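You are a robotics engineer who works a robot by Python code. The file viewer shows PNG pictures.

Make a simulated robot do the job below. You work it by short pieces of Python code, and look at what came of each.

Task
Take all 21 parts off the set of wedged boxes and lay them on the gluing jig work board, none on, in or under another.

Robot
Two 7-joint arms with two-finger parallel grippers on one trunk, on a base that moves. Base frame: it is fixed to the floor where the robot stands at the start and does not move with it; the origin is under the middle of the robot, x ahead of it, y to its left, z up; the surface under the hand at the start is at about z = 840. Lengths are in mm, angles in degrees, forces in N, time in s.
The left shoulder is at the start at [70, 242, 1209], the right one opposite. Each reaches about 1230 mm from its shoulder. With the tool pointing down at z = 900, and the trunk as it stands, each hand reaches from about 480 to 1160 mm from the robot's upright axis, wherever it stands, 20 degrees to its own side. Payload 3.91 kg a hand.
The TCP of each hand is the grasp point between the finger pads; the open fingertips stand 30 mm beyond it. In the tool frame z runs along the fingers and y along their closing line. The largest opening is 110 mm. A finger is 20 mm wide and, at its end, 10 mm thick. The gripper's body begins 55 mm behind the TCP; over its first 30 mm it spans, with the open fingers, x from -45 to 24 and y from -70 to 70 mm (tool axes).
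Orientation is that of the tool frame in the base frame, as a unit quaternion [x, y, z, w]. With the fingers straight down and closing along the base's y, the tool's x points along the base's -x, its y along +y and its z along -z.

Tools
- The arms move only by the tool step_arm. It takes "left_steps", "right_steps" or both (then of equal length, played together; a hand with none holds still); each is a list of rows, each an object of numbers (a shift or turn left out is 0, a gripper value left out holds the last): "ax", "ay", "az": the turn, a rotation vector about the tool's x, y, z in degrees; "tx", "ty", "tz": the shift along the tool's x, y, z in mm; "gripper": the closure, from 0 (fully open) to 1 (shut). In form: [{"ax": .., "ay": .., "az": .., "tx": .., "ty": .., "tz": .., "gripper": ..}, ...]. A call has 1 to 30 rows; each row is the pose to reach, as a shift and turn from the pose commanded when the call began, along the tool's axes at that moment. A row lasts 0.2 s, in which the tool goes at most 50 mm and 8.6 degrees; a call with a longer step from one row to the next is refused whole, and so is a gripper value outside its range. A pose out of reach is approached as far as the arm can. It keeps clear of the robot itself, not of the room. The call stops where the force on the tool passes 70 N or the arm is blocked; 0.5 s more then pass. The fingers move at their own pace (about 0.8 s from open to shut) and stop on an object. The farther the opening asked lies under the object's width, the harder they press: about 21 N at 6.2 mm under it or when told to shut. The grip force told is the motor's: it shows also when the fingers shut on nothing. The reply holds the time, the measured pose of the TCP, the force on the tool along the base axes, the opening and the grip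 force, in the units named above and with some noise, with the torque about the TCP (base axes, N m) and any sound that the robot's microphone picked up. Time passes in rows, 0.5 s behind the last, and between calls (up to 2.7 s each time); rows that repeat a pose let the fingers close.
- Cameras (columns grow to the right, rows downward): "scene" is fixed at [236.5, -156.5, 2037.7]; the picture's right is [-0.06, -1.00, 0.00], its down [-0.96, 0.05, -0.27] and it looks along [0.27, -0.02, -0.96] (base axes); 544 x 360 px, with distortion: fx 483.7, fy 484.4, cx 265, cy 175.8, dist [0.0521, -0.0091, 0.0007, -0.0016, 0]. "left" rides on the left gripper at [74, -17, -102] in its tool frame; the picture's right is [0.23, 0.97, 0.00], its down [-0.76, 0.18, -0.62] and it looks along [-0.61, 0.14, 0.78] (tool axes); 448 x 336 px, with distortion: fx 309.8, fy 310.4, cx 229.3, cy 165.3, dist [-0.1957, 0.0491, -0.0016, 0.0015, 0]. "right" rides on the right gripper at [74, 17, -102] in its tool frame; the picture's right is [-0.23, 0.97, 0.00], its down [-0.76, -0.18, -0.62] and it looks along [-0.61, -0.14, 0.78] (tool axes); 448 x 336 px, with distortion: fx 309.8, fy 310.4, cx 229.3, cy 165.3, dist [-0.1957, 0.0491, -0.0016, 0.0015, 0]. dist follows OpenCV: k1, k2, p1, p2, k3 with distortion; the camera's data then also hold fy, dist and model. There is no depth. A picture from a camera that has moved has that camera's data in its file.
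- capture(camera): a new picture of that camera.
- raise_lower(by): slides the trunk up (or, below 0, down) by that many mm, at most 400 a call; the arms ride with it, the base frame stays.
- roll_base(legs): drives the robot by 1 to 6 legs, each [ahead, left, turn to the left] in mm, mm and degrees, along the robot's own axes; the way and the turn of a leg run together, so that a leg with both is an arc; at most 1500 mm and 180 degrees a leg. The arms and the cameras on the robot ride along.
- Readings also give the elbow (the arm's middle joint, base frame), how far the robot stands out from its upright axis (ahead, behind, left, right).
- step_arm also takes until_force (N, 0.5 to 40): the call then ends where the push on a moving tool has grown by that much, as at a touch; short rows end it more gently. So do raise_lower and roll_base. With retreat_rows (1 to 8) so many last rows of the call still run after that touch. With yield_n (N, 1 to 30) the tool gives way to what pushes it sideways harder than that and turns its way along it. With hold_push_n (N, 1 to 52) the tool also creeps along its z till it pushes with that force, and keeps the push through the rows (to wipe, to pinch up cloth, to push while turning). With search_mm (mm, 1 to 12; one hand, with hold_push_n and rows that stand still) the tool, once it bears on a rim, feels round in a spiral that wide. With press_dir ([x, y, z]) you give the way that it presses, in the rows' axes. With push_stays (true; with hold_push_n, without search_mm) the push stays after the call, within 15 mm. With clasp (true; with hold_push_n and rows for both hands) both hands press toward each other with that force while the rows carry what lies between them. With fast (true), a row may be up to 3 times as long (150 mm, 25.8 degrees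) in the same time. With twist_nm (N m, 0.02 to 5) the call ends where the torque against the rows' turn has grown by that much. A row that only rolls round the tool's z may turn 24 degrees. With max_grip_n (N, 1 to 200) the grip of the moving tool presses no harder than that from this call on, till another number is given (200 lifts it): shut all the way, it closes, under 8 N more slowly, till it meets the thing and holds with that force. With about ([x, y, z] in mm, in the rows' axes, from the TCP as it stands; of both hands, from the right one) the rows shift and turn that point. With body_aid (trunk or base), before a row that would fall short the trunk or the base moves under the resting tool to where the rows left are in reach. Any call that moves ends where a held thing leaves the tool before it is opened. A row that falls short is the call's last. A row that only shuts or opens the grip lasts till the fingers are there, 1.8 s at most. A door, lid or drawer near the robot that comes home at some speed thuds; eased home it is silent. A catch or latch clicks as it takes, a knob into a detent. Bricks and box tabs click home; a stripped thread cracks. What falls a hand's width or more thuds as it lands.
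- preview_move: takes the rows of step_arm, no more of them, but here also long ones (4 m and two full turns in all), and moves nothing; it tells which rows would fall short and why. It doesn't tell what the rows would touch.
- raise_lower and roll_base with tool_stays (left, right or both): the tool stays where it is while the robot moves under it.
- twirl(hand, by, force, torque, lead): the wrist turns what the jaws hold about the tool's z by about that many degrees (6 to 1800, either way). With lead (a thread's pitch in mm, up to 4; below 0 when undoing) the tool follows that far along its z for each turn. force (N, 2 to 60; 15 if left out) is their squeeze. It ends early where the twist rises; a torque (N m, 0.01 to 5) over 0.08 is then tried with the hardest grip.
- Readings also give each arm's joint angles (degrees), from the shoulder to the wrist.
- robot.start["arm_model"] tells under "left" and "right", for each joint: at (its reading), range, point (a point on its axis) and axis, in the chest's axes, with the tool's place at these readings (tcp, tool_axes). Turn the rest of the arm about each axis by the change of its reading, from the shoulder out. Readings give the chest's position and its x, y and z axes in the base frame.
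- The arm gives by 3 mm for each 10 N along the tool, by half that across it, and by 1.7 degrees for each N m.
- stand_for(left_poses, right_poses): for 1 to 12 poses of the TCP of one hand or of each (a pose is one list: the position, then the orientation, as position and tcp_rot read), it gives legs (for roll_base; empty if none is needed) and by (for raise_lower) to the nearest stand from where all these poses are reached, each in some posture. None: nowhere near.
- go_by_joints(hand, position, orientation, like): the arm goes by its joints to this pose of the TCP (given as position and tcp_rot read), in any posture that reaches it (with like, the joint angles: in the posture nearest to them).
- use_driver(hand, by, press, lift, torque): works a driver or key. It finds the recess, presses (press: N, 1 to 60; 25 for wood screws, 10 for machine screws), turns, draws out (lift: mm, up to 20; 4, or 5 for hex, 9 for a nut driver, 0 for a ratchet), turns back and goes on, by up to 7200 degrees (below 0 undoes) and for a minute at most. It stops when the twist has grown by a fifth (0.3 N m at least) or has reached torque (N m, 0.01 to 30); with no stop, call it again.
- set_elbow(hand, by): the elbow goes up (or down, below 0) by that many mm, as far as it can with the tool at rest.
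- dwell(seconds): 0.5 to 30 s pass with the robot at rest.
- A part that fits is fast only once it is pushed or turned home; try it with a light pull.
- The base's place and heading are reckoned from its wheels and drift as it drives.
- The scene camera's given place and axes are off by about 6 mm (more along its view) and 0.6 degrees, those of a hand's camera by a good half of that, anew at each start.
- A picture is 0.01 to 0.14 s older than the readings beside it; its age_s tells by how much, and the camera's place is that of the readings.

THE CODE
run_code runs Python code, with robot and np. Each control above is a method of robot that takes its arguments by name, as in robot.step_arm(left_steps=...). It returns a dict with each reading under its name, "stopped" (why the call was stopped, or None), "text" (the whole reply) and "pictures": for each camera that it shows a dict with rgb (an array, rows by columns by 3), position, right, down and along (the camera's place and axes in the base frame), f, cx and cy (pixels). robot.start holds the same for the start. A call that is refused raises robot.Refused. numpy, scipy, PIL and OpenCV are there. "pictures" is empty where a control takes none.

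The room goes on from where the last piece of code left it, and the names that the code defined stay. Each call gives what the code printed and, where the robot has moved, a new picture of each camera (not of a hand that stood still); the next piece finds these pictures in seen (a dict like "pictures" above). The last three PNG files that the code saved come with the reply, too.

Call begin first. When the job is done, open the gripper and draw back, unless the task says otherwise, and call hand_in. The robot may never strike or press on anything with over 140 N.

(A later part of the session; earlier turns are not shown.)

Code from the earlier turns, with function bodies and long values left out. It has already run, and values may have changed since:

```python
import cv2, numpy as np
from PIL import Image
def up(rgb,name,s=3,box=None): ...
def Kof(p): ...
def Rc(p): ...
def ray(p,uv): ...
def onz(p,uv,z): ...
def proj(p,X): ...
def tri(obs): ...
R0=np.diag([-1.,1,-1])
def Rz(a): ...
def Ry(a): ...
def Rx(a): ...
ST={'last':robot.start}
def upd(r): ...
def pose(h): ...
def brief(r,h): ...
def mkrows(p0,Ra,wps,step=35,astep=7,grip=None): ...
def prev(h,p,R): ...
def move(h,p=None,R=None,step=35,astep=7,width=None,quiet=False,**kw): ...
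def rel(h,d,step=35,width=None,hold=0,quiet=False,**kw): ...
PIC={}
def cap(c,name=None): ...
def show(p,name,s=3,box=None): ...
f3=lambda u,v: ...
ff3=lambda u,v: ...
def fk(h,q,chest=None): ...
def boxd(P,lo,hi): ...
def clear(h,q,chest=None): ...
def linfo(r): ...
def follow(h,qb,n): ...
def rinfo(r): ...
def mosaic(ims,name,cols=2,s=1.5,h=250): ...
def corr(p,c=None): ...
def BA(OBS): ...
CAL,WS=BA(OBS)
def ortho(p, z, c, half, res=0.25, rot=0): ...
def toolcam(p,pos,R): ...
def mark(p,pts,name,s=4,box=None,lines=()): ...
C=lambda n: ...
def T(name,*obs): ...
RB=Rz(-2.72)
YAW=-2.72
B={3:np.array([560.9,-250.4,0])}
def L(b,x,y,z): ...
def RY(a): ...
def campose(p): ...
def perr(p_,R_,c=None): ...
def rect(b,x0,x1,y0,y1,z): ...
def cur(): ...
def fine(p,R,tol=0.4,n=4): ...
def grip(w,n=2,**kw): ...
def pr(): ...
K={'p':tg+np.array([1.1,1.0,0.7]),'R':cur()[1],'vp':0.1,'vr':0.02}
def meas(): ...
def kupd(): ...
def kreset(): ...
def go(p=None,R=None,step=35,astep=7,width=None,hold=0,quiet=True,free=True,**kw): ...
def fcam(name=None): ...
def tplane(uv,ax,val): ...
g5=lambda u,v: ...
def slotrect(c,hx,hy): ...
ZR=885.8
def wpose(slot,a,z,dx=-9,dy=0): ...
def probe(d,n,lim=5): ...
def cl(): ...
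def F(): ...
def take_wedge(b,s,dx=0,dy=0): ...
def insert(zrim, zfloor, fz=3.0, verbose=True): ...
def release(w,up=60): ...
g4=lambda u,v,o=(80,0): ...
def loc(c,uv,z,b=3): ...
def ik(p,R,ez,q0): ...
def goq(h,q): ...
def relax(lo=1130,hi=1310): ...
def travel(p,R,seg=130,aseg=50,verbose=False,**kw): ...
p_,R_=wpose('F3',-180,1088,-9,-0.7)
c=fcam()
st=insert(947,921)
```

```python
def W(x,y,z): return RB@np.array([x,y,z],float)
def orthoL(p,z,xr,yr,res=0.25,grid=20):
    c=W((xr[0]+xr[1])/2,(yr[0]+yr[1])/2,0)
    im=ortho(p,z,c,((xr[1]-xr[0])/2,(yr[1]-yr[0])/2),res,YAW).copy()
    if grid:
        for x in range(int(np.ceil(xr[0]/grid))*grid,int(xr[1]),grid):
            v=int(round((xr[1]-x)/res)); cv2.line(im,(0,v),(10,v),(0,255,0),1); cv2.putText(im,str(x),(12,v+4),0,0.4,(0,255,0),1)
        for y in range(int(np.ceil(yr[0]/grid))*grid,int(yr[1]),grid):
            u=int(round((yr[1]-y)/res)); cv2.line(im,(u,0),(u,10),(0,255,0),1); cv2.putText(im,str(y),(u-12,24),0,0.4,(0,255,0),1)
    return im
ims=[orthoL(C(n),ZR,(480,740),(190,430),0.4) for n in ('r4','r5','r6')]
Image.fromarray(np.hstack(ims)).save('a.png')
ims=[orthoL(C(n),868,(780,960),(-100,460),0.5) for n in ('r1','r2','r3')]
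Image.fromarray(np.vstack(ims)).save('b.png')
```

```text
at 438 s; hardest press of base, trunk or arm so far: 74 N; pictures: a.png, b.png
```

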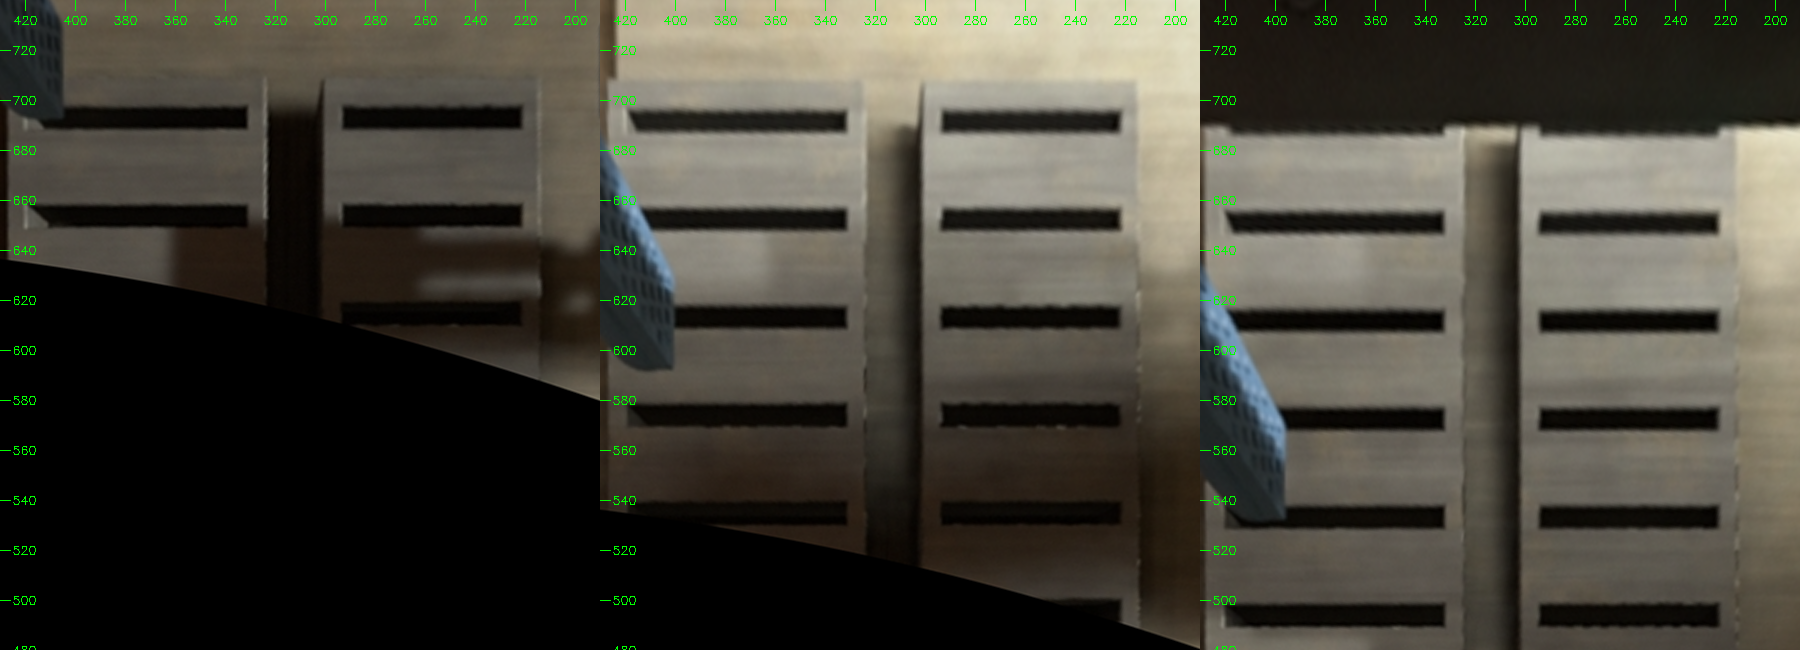

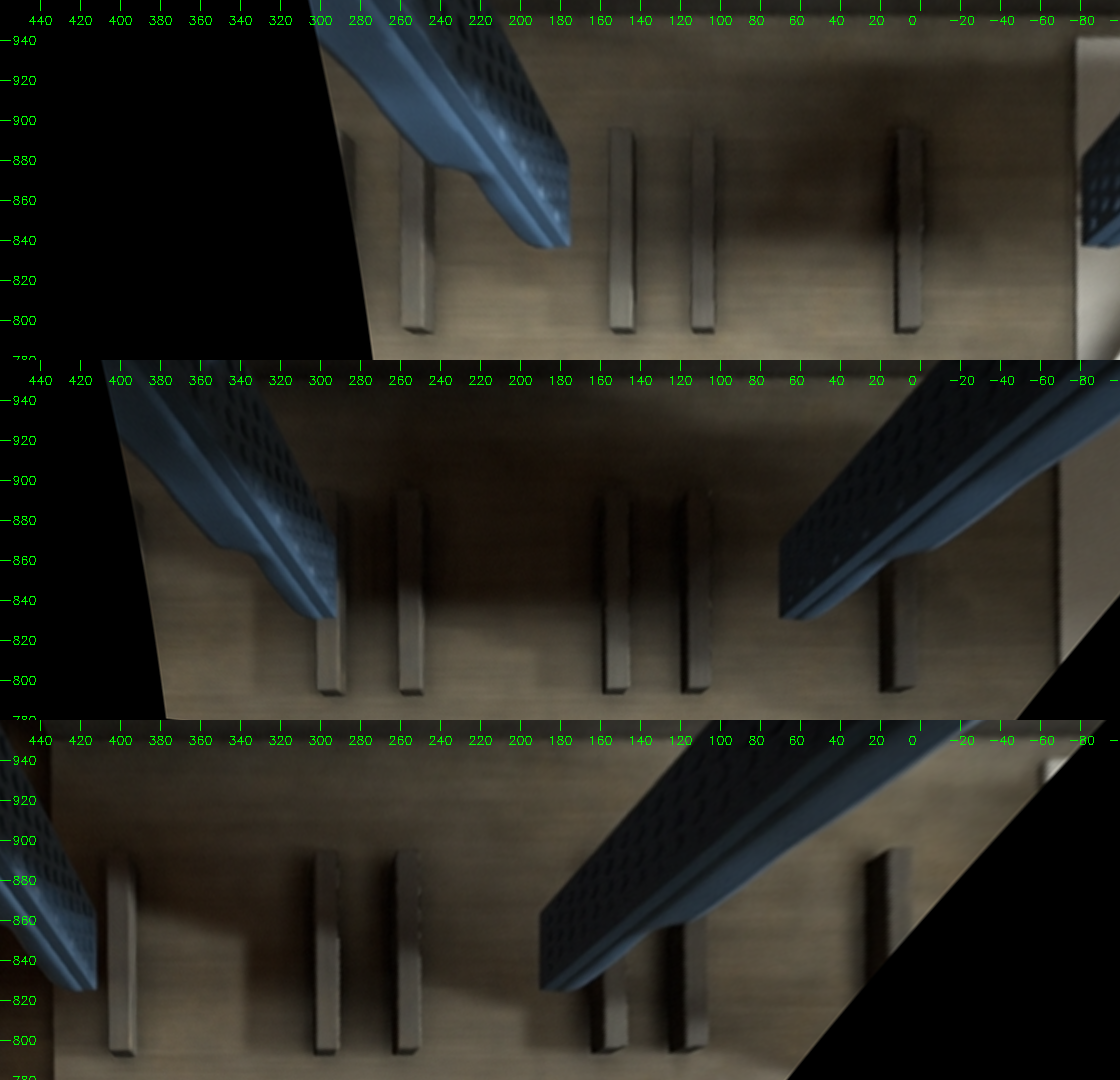

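```python
p=C('r6'); print('wall foot',[onz(p,(np.array(u)+.5)/1.5-.5,z)[0]@RB for z in (842,850) for u in [(1300-672,800-750)]])
print('wall foot',[onz(C('r3'),(np.array(u)+.5)/1.5-.5,z)[0]@RB for z in (842,850) for u in [(618,420-375)]])
travel([500,150,1090],RY(0)); travel(L(1,-73,0,1090),RY(0),width=56)
go(L(1,-73,0,1050),RY(0),step=15);go(L(1,-73,0,1030),RY(0),step=10); cl()
mark(fcam('t1'),[],'b.png',4,(80,0,380,220),rect(1,-87,-60,-18.5,18.5,973.5)+rect(1,-87,-60,-18.5,18.5,961.5)+rect(1,-60,60,-60,60,973.5));
```

```text
wall foot [array([524.4, 480.3, 842. ]), array([521.4, 475.8, 850. ])]
wall foot [array([805.9, 480.9, 842. ]), array([803. , 476.7, 850. ])]
   q [ 80.6  28.9 -90.1 130.  -99.4  91.7 -76.5] elb [555.2, -472.3, 1216.3] chest 1293.7 shelf 184 wall 338 sheet 152
at 444 s; hardest press of base, trunk or arm so far: 74 N; pictures: scene, right, b.png
```

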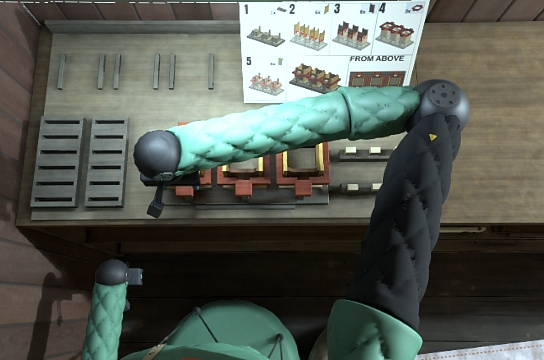

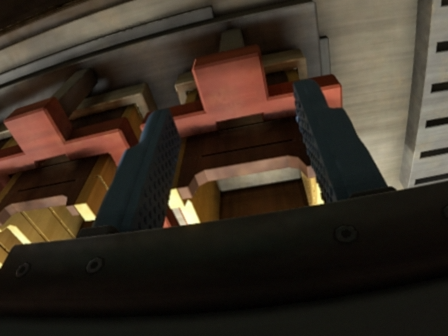

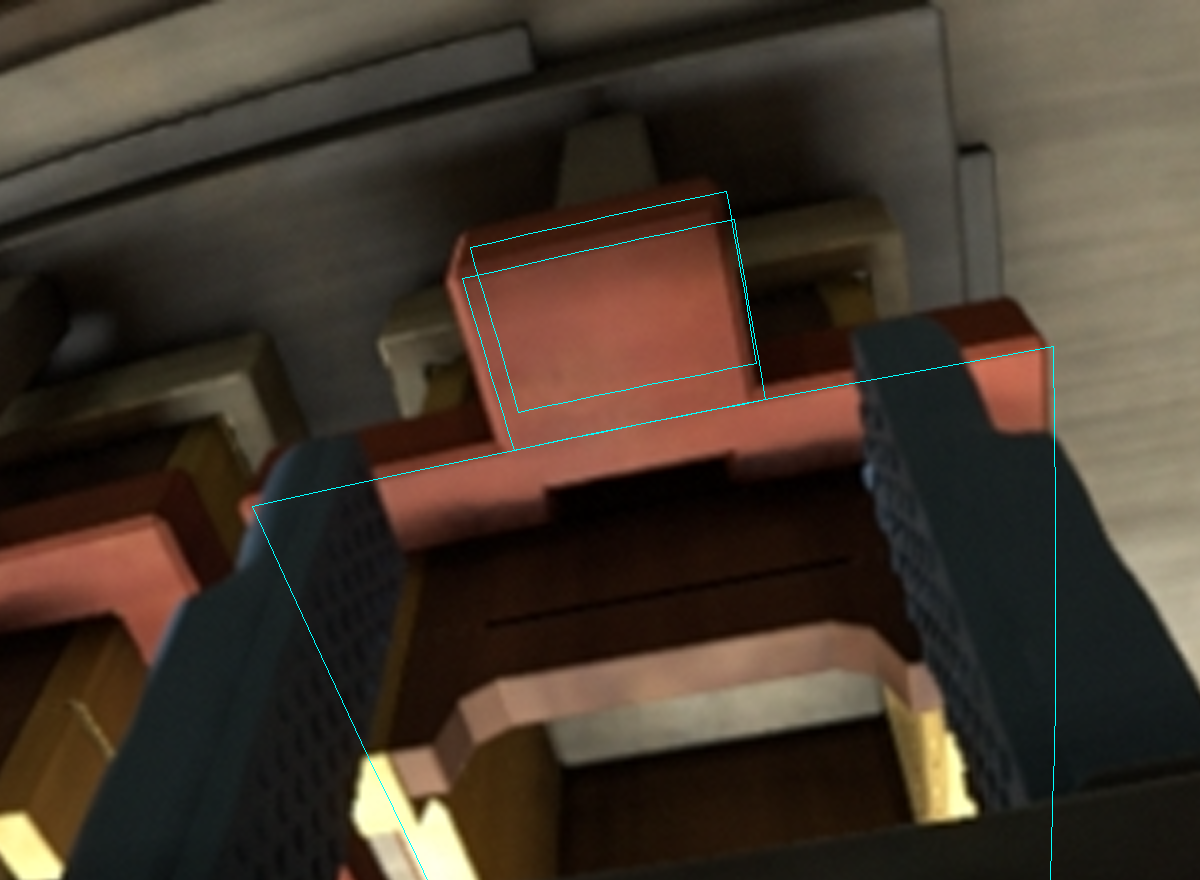

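```python
def take_frame(b,dy):
    for z in (1022,1014): go(L(b,-73.8,dy,z),RY(0),step=10,width=56)
    r=go(L(b,-73.8,dy,988),RY(0),step=4,until_force=5)
    if r['stopped']: raise RuntimeError('touch on the way down')
    r=grip(0,3); assert 33<r['right_grip_width']<40
    r=go(K['p']+[0,0,6],step=2,hold=2,until_force=6,free=False,quiet=False)
    if r['stopped']: raise RuntimeError('pull resisted')
    return r
take_frame(1,-1.2)
def fr_over(z):
    o=K['p']-L(1,-73.8,-1.2,988)
    return [(a+o+[0,0,z],b_+o+[0,0,z]) for a,b_ in rect(1,-87.5,-60.5,-19.7,17.3,973.5)+rect(1,-60.5,59.5,-61.2,58.8,973.5)]
im1=mark(fcam(),[],None,3,(80,0,380,240),fr_over(0))
r=go(K['p']+[0,0,24],step=4,hold=2,until_force=5,free=False,quiet=False)
im2=mark(fcam(),[],None,3,(80,0,380,240),fr_over(0))
Image.fromarray(np.hstack([im1,im2])).save('a.png')
```

```text
right p [499.4  22.3 988.4] F [-0.5, -0.3, 0.5] T [-0.05, -0.02, 0.05] w 37.3 g 21.2 elb [548.0, -474.2, 1190.1] stop None
right p [500.5  23.5 995.6] F [0.7, -0.1, -0.8] T [-0.02, 0.08, 0.01] w 37.3 g 20.8 elb [547.5, -474.0, 1191.9] stop None
right p [ 501.5   22.5 1018.4] F [0.1, 0.5, -1.3] T [0.03, 0.05, -0.01] w 37.3 g 20.9 elb [551.7, -472.8, 1207.2] stop None
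at 452 s; hardest press of base, trunk or arm so far: 74 N; pictures: scene, right, a.png
```

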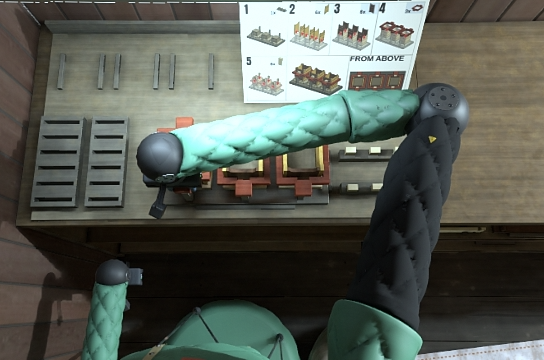

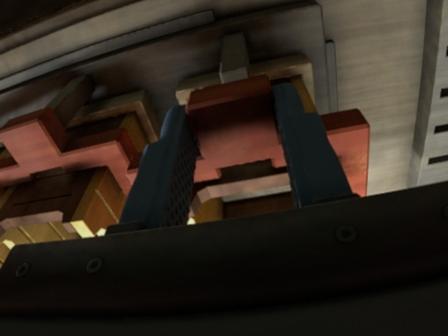

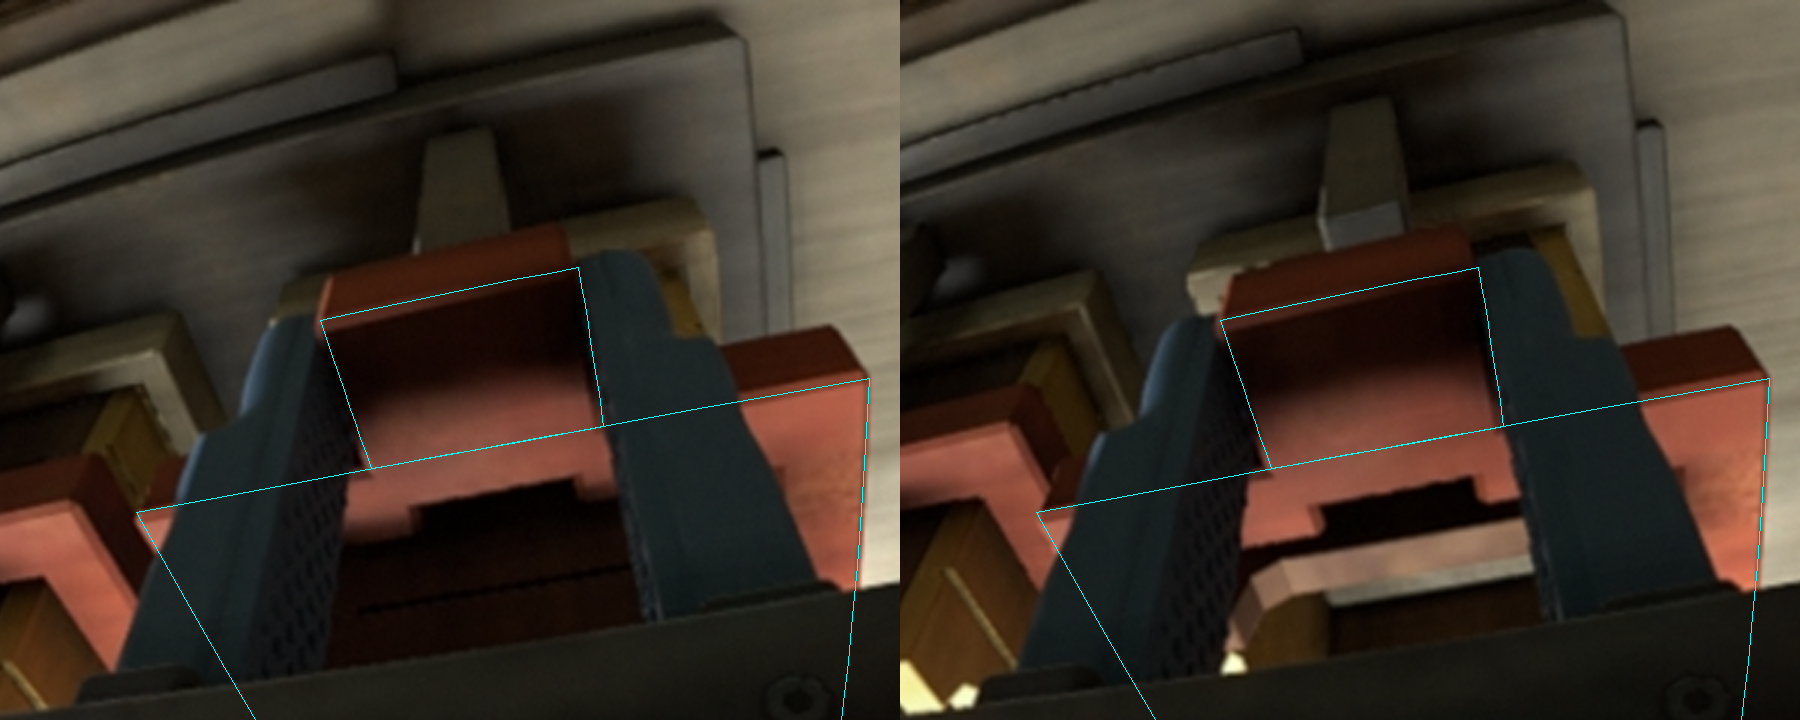

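```python
r=go(K['p']+[0,0,45],step=5,hold=2,until_force=5,free=False,quiet=False)
assert not r['stopped']
r=go(K['p']+[0,0,25],step=10,quiet=False)
im1=mark(fcam(),[],None,3,(80,0,380,240),fr_over(0))
travel(W(640,150,1088),RY(0),step=15); travel(W(771.7,340,1040),RY(0),step=15,verbose=True)
go(W(771.7,348,960),RY(0),step=12,quiet=False); cl()
im2=mark(fcam(),[],None,3,(80,0,380,240),fr_over(0))
Image.fromarray(np.hstack([im1,im2])).save('a.png')
```

```text
right p [ 500.5   22.2 1063.6] F [0.0, 0.2, -0.7] T [-0.01, 0.06, 0.02] w 37.3 g 20.9 elb [557.4, -474.7, 1230.4] stop None
right p [ 500.9   22.5 1087.4] F [0.2, 0.2, -0.6] T [0.0, 0.08, 0.01] w 37.3 g 21.1 elb [559.4, -473.7, 1246.0] stop None
   q [ 84.3   8.  -87.3  91.1 -95.9  91.7 -94.3] elb [610.4, -282.4, 1247.0] chest 1295.5 shelf 148 wall 143 sheet 115
   q [  84.    -4.   -88.2   69.8  -96.6   89.6 -103.4] elb [603.4, -170.5, 1242.2] chest 1295.0 shelf 152 wall 45 sheet 121
right p [789.1 310.8 959.3] F [-0.4, 0.2, -1.0] T [-0.03, 0.09, 0.01] w 37.3 g 21.1 elb [595.8, -156.2, 1201.5] stop None
   q [  79.9   -5.4  -91.5   66.6  -99.2   85.2 -105. ] elb [595.8, -156.2, 1201.5] chest 1295.0 shelf 193 wall 39 sheet 105
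at 465 s; hardest press of base, trunk or arm so far: 74 N; pictures: scene, right, a.png
```

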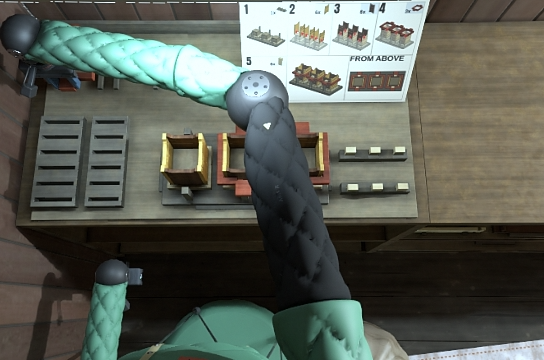

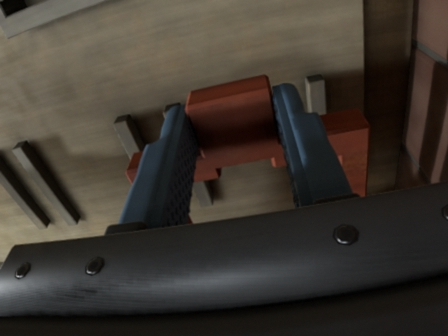

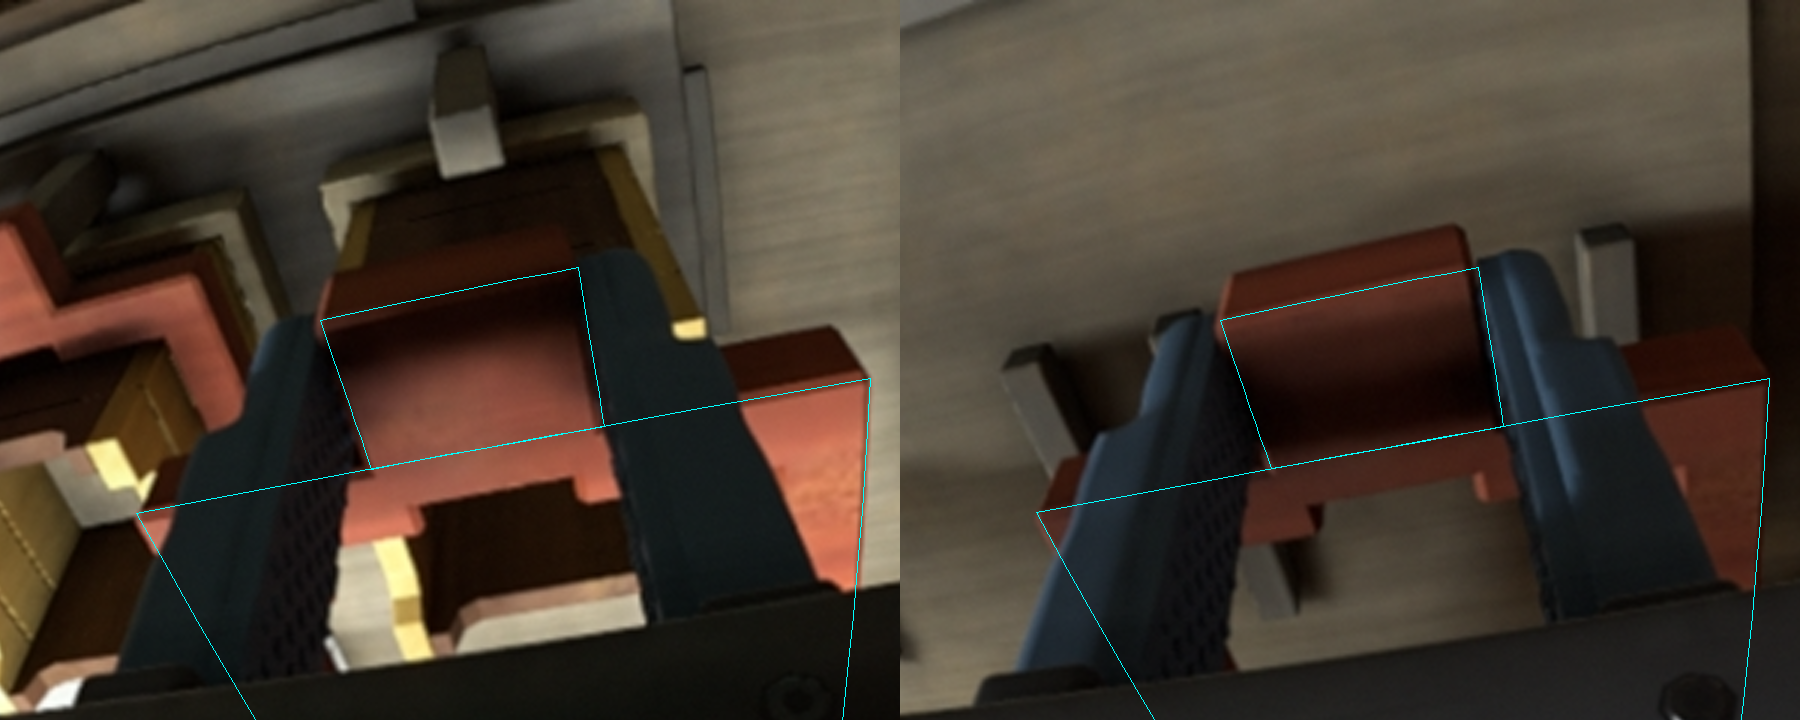

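```python
def set_frame(y):
    go(W(771.7,y,920),RY(0),step=10)
    r=go(W(771.7,y,888),RY(0),step=2,until_force=3,quiet=False); print(K['p']@RB)
    assert r['stopped'] and K['p'][2]<904
    for i in range(5):
        go(K['p']+[0,0,-0.7],hold=2,free=False); f=F(); print('   ',round(K['p'][2],1),f,ST['last']['right_ft_torque'])
        if f[2]>1.2: break
    grip(56,2)
    r=go(K['p']+[0,0,30],step=6,until_force=5); assert not r['stopped']
    go(K['p']+[0,0,90],step=25); relax()
set_frame(348); cl()
show(fcam(),'a.png',3,(0,0,448,250))
```

```text
right p [788.3 311.5 899.8] F [0.3, -0.3, -0.2] T [0.01, 0.04, -0.01] w 37.3 g 21.3 elb [588.7, -150.2, 1171.7] stop stopped in row 12 (right hand): the force on the tool changed by as much as was asked; the commanded pose now lies on the row's line, as far along as the tool got
[771.7 347.9 899.7]
    899.0 [ 0.2  0.1 -0.5] [0.0, 0.04, 0.0]
    898.3 [-1.1 -0.2  1.9] [-0.06, 0.02, 0.01]
right p [787.5 312.9 899.4] F [0.5, 0.3, -0.3] T [0.01, -0.02, 0.03] w 56.5 g 0.1 elb [588.3, -142.8, 1170.6] stop None
   q [  83.4   -5.1  -89.9   68.2  -96.5   87.9 -104.2] elb [602.9, -157.6, 1235.9] chest 1294.8 shelf 159 wall 36 sheet 119
at 475 s; hardest press of base, trunk or arm so far: 74 N; pictures: scene, right, a.png
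```

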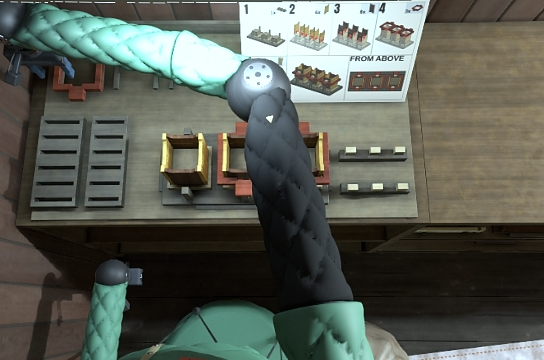

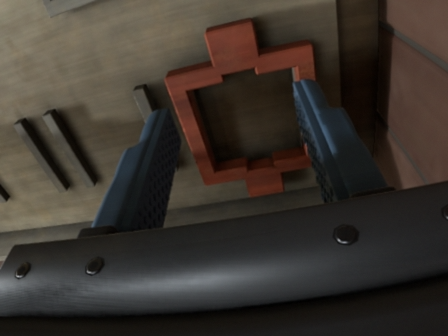

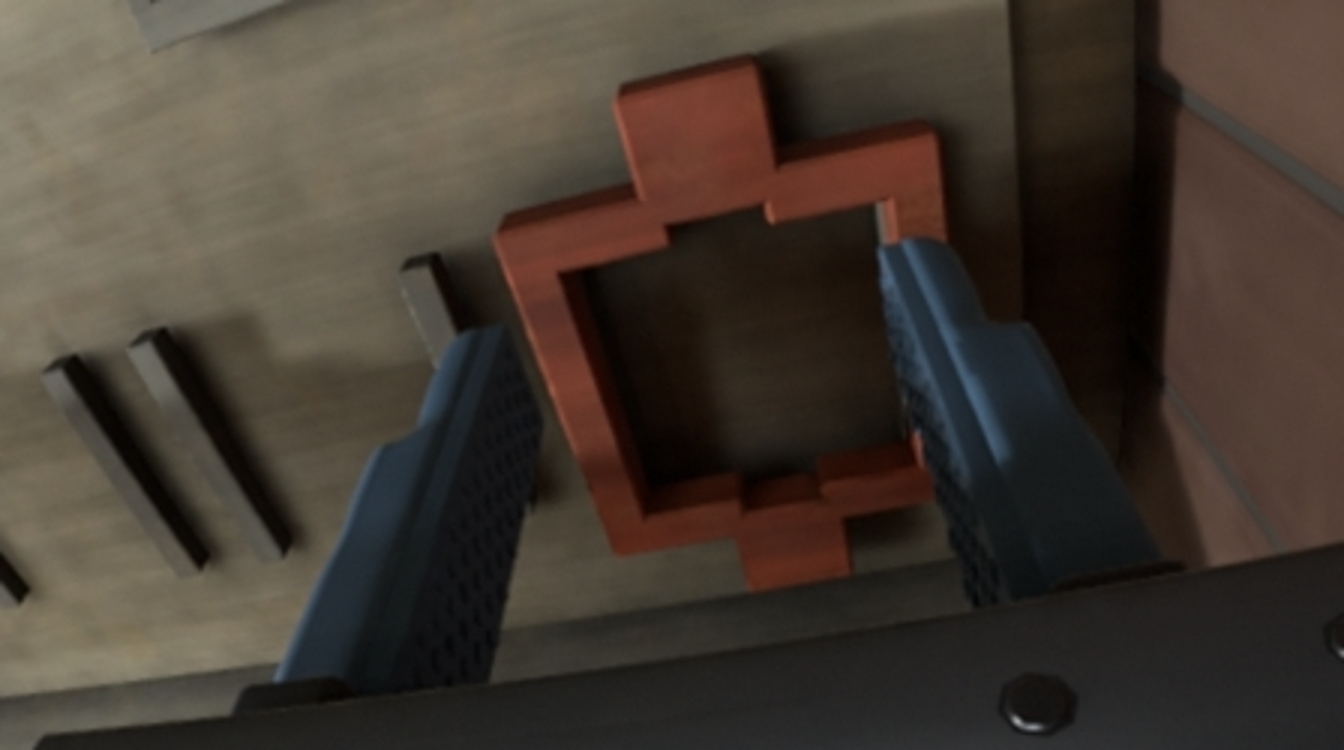

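```python
travel(W(700,250,1090),RY(0)); travel(L(2,-73,0,1090),RY(0),width=56)
go(L(2,-73,0,1050),RY(0),step=15);go(L(2,-73,0,1030),RY(0),step=10); cl()
mark(fcam('t2'),[],'b.png',4,(80,0,380,220),rect(2,-87.5,-60.5,-19.2,17.8,973.5)+rect(2,-60.5,59.5,-60.7,59.3,973.5));
```

```text
q [ 80.1  46.4 -89.6 137.7 -99.9  90.6 -86.2] elb [465.1, -609.6, 1225.2] chest 1293.6 shelf 205 wall 474 sheet 217
at 485 s; hardest press of base, trunk or arm so far: 74 N; pictures: scene, right, b.png
```

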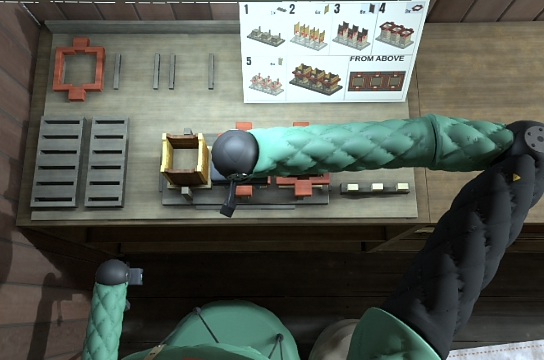

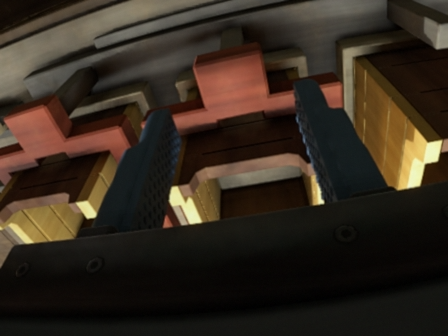

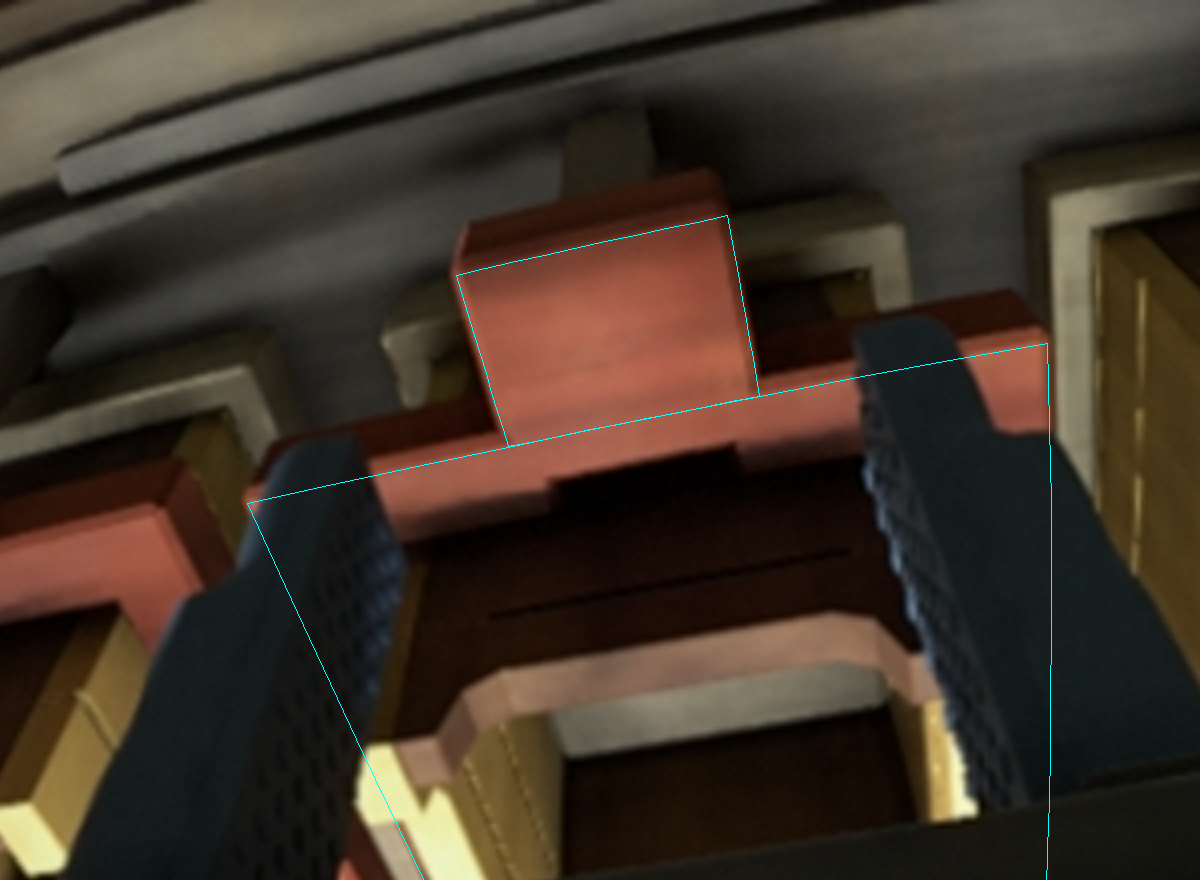

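```python
def lift_frame():
    for d in (24,45):
        r=go(K['p']+[0,0,d],step=5,hold=2,until_force=5,free=False,quiet=False); assert not r['stopped']
    go(K['p']+[0,0,25],step=10)
take_frame(2,-0.8); lift_frame()
im1=mark(fcam(),[],None,2,(0,0,448,250))
travel(W(640,100,1088),RY(0),step=15); travel(W(771.7,202.5,1040),RY(0),step=15); go(W(771.7,202.5,960),RY(0),step=12,quiet=False); cl()
im2=mark(fcam(),[],None,2,(0,0,448,250))
set_frame(202.5)
im3=mark(fcam(),[],None,2,(0,0,448,250))
travel(W(700,150,1090),RY(0)); travel(L(3,-60,0,1090),RY(0),width=56);cl()
prev('right',L(3,-74,0,988),RY(0))
go(L(3,-73,0,1050),RY(0),step=15);go(L(3,-73,0,1030),RY(0),step=10); cl()
mark(fcam('t3'),[],'b.png',4,(80,0,380,220),rect(3,-87.5,-60.5,-19.2,17.8,973.5)+rect(3,-60.5,59.5,-60.7,59.3,973.5));
Image.fromarray(np.vstack([im1,im2,im3])).save('a.png')
```

```text
right p [ 495.  -110.4  987.4] F [-0.4, 0.6, 0.7] T [-0.01, -0.04, -0.02] w 37.3 g 20.0 elb [455.3, -610.6, 1203.0] stop None
right p [ 493.3 -111.7  994.4] F [-0.6, 0.1, 0.3] T [0.0, 0.06, -0.01] w 37.3 g 21.7 elb [459.4, -611.8, 1203.3] stop None
right p [ 493.  -113.6 1016.6] F [-0.1, -0.2, -1.5] T [-0.01, 0.08, 0.0] w 37.3 g 21.6 elb [460.8, -611.4, 1216.0] stop None
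right p [ 493.5 -111.3 1062.1] F [-0.1, 0.5, -1.4] T [0.0, 0.06, -0.01] w 37.3 g 21.0 elb [466.0, -611.2, 1244.4] stop None
right p [782.6 164.8 959.1] F [-0.1, 0.5, -1.1] T [0.01, 0.06, 0.03] w 37.3 g 21.1 elb [598.5, -302.8, 1199.8] stop None
   q [  79.7   10.2  -91.4   83.4 -100.    85.5 -103.8] elb [598.5, -302.8, 1199.8] chest 1295.3 shelf 193 wall 184 sheet 46
right p [781.1 166.3 899.6] F [-0.6, 0.8, -1.0] T [0.0, 0.07, -0.04] w 37.3 g 20.6 elb [593.8, -298.3, 1167.3] stop stopped in row 13 (right hand): the force on the tool changed by as much as was asked; the commanded pose now lies on the row's line, as far along as the tool got
[771.7 202.7 899.9]
    899.2 [-0.2 -0.9 -0.2] [0.01, 0.03, 0.04]
    898.5 [ 0.4 -0.1  1.6] [0.09, -0.01, 0.0]
right p [780.2 165.7 898.8] F [0.4, -0.5, 0.5] T [0.01, 0.0, 0.01] w 56.3 g 0.1 elb [594.8, -298.8, 1166.2] stop None
   q [  83.2   64.7  -84.8  139.9  -92.7   91.7 -102.2] elb [331.0, -717.2, 1271.2] chest 1297.9 shelf 161 wall 609 sheet 213
every row is in reach
   q [  77.8   65.   -87.7  140.7 -100.1   88.5 -101.6] elb [323.6, -716.8, 1242.1] chest 1297.9 shelf 218 wall 609 sheet 216
at 527 s; hardest press of base, trunk or arm so far: 74 N; pictures: scene, right, b.png, a.png
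```

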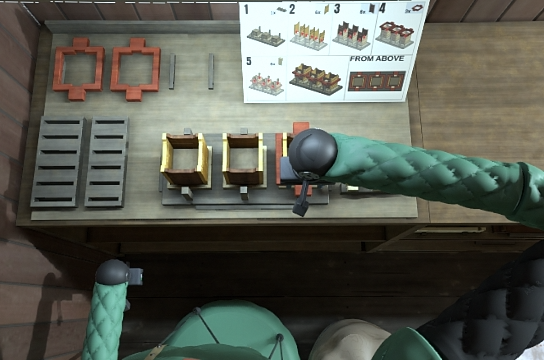

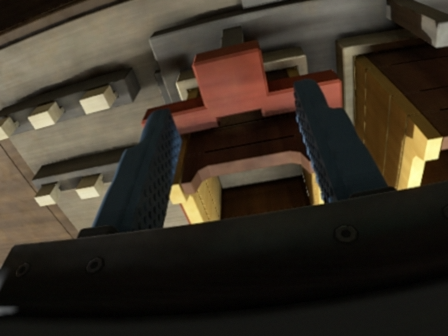

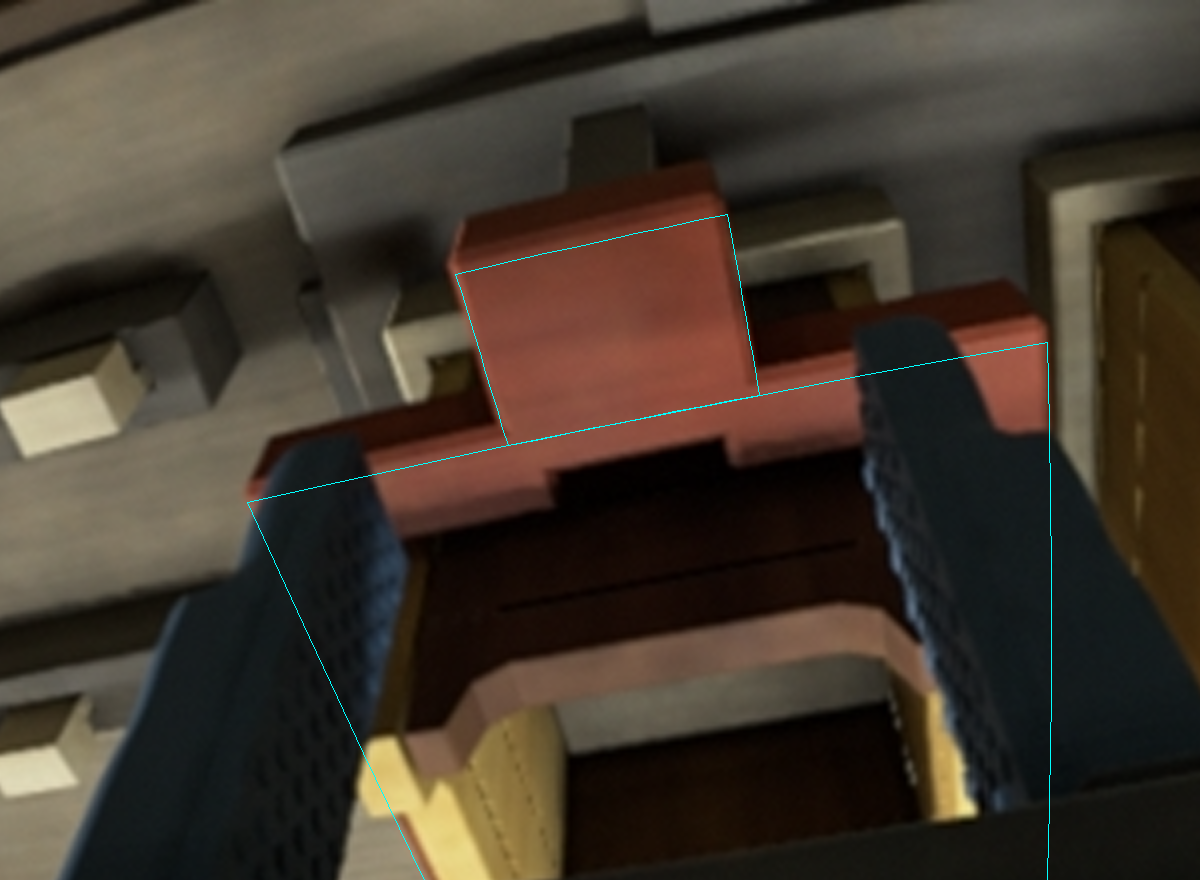

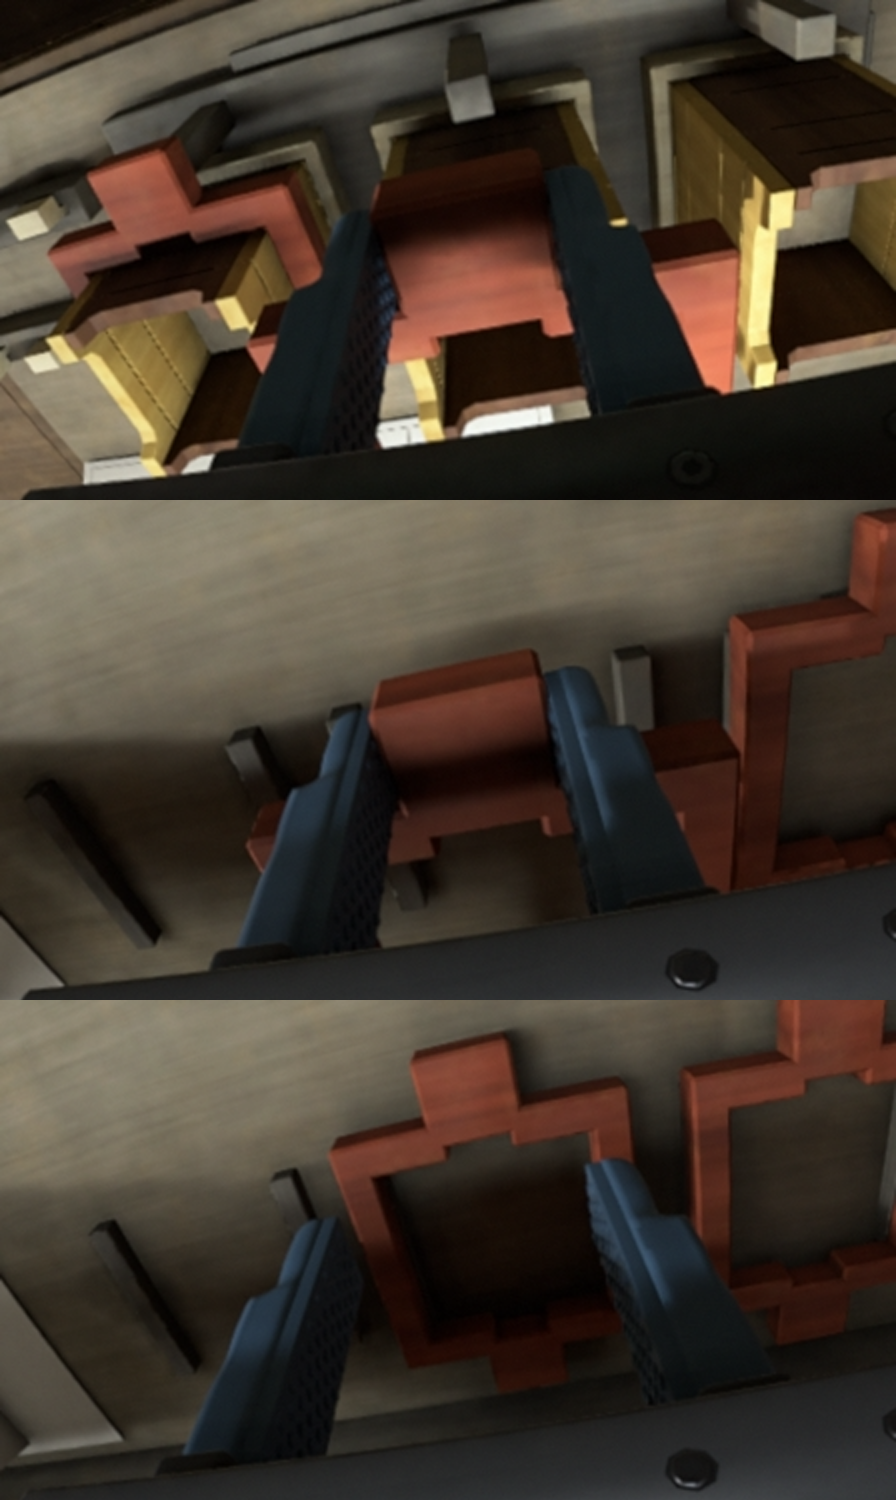

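```python
B3=B[3].copy(); B[3]=L(3,-1.8,0,0)
take_frame(3,-0.9); B[3]=B3
lift_frame()
travel(W(520,57,1088),RY(0),step=15); travel(W(680,57,1088),RY(0),step=15); travel(W(771.7,57,1040),RY(0),step=15); go(W(771.7,57,960),RY(0),step=12,quiet=False); cl()
im2=mark(fcam(),[],None,2,(0,0,448,250))
set_frame(57)
im3=mark(fcam(),[],None,2,(0,0,448,250))
Image.fromarray(np.vstack([im2,im3])).save('a.png')
```

```text
right p [ 485.1 -248.1  987.2] F [0.3, 0.2, 0.5] T [-0.03, 0.04, -0.02] w 37.7 g 20.9 elb [321.0, -720.7, 1231.6] stop None
right p [ 484.4 -248.3  994.2] F [-0.1, 0.2, -0.8] T [0.02, 0.05, 0.0] w 37.7 g 20.4 elb [322.0, -718.0, 1229.5] stop None
right p [ 484.6 -248.1 1018.5] F [0.2, 0.3, -1.5] T [0.01, 0.05, 0.0] w 37.7 g 21.0 elb [320.7, -721.4, 1240.3] stop None
right p [ 485.6 -247.1 1062.6] F [0.6, 0.1, -0.1] T [0.02, 0.02, -0.01] w 37.7 g 21.0 elb [326.2, -718.1, 1263.6] stop None
right p [775.2  20.1 959.9] F [-0.1, -0.5, -0.7] T [0.0, 0.07, 0.0] w 37.7 g 21.1 elb [566.1, -434.5, 1198.1] stop None
   q [  79.5   24.8  -90.8   95.  -100.3   85.6 -106.7] elb [566.1, -434.5, 1198.1] chest 1292.8 shelf 194 wall 330 sheet 5
right p [774.1  18.9 900. ] F [-0.7, -0.2, -0.8] T [0.03, 0.07, 0.01] w 37.7 g 20.9 elb [563.3, -430.6, 1171.0] stop stopped in row 13 (right hand): the force on the tool changed by as much as was asked; the commanded pose now lies on the row's line, as far along as the tool got
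[771.8  56.9 899.2]
    898.5 [-0.4  1.3 -0.4] [0.0, 0.08, 0.03]
    897.8 [ 0.4  0.6 -0.3] [0.0, 0.08, 0.01]
    897.1 [-1.2 -0.6  4.7] [-0.01, -0.03, -0.05]
right p [774.4  19.5 898.9] F [-0.4, 0.6, 0.9] T [-0.01, 0.0, 0.01] w 56.4 g 0.0 elb [563.4, -431.6, 1169.1] stop None
at 561 s; hardest press of base, trunk or arm so far: 74 N; pictures: scene, right, a.png
```

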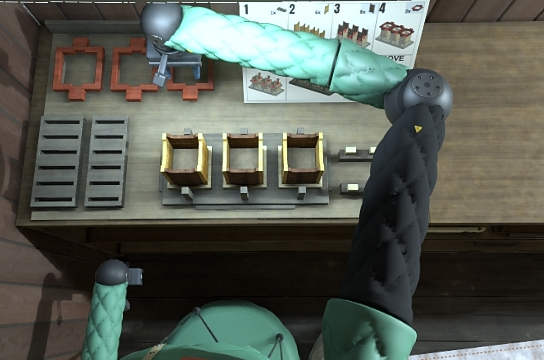

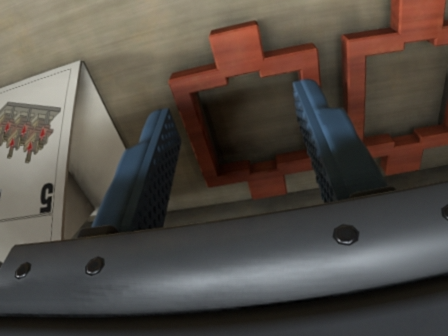

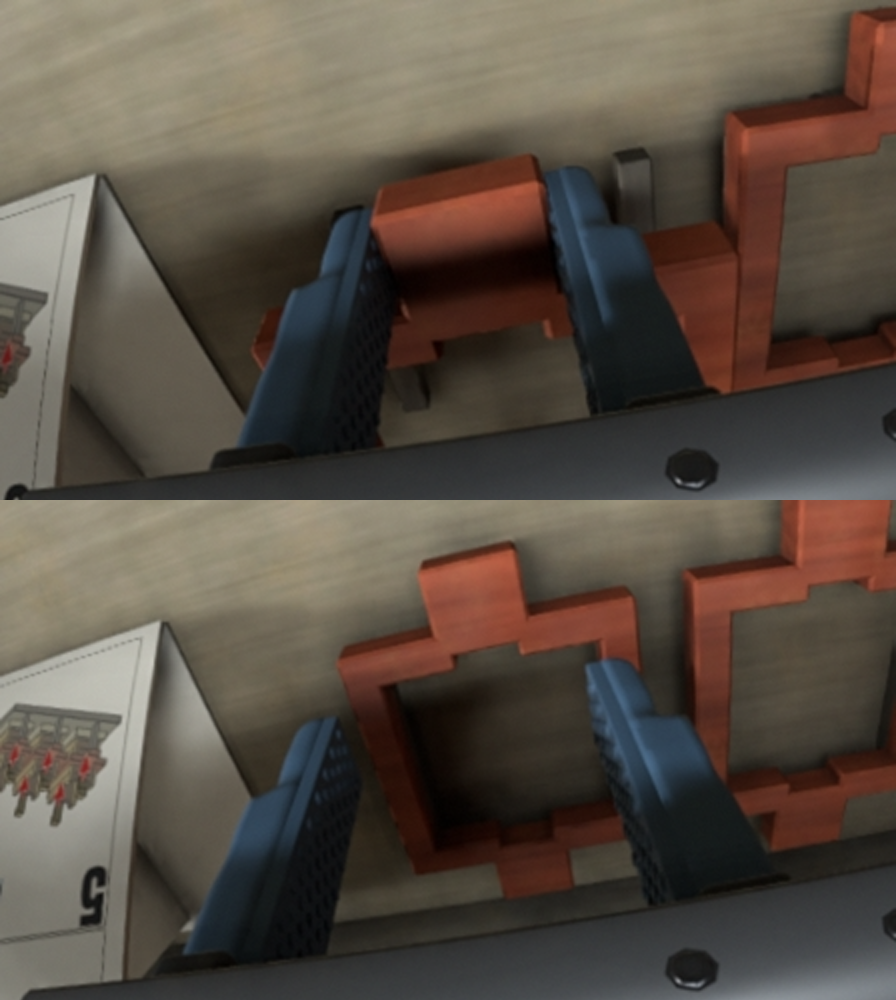

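```python
def RT(a,t=20): return Rz(YAW+a)@Ry(t)@R0
travel(W(680,150,1090),RY(-30),width=110); travel(W(620,250,1060),RT(-90),verbose=True)
vs=[('s1',W(650,280,1010)),('s2',W(540,280,1010)),('s3',W(540,385,1010)),('s4',W(650,385,1010))]
for n,p_ in vs:
    c=clear('right',ik(p_,RT(-90),1230,ST['last']['right_joint angles'])[0])[0]; assert c['wall']>15,c
    travel(p_,RT(-90),step=15); go(p_+[0,0,-5],RT(-90)); cl(); fcam(n)
mosaic([PIC[v[0]]['rgb'] for v in vs],'a.png')
```

```text
q [ 80.4  15.9 -82.  103.7 -95.5  87.3 -30.9] elb [593.5, -354.7, 1212.9] chest 1292.3 shelf 144 wall 189 sheet 118
   q [  75.5   14.   -80.   106.5 -103.    79.9    2.5] elb [589.5, -339.6, 1169.1] chest 1292.3 shelf 168 wall 151 sheet 109
   q [  80.9   11.5  -91.1   99.6 -100.3   68.7    1.4] elb [602.7, -314.7, 1208.5] chest 1291.4 shelf 186 wall 122 sheet 104
   q [  80.1   11.1  -92.4  111.5 -106.    69.9   14. ] elb [601.2, -310.4, 1198.2] chest 1291.3 shelf 194 wall 124 sheet 110
   q [  80.1    0.   -92.3  100.2 -105.1   69.9   13.8] elb [605.1, -206.4, 1201.7] chest 1293.2 shelf 193 wall 17 sheet 111
   q [  80.3    0.5  -90.3   88.3 -100.2   69.2    0.5] elb [603.3, -212.8, 1202.7] chest 1293.4 shelf 189 wall 17 sheet 111
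at 578 s; hardest press of base, trunk or arm so far: 74 N; pictures: scene, right, a.png
```

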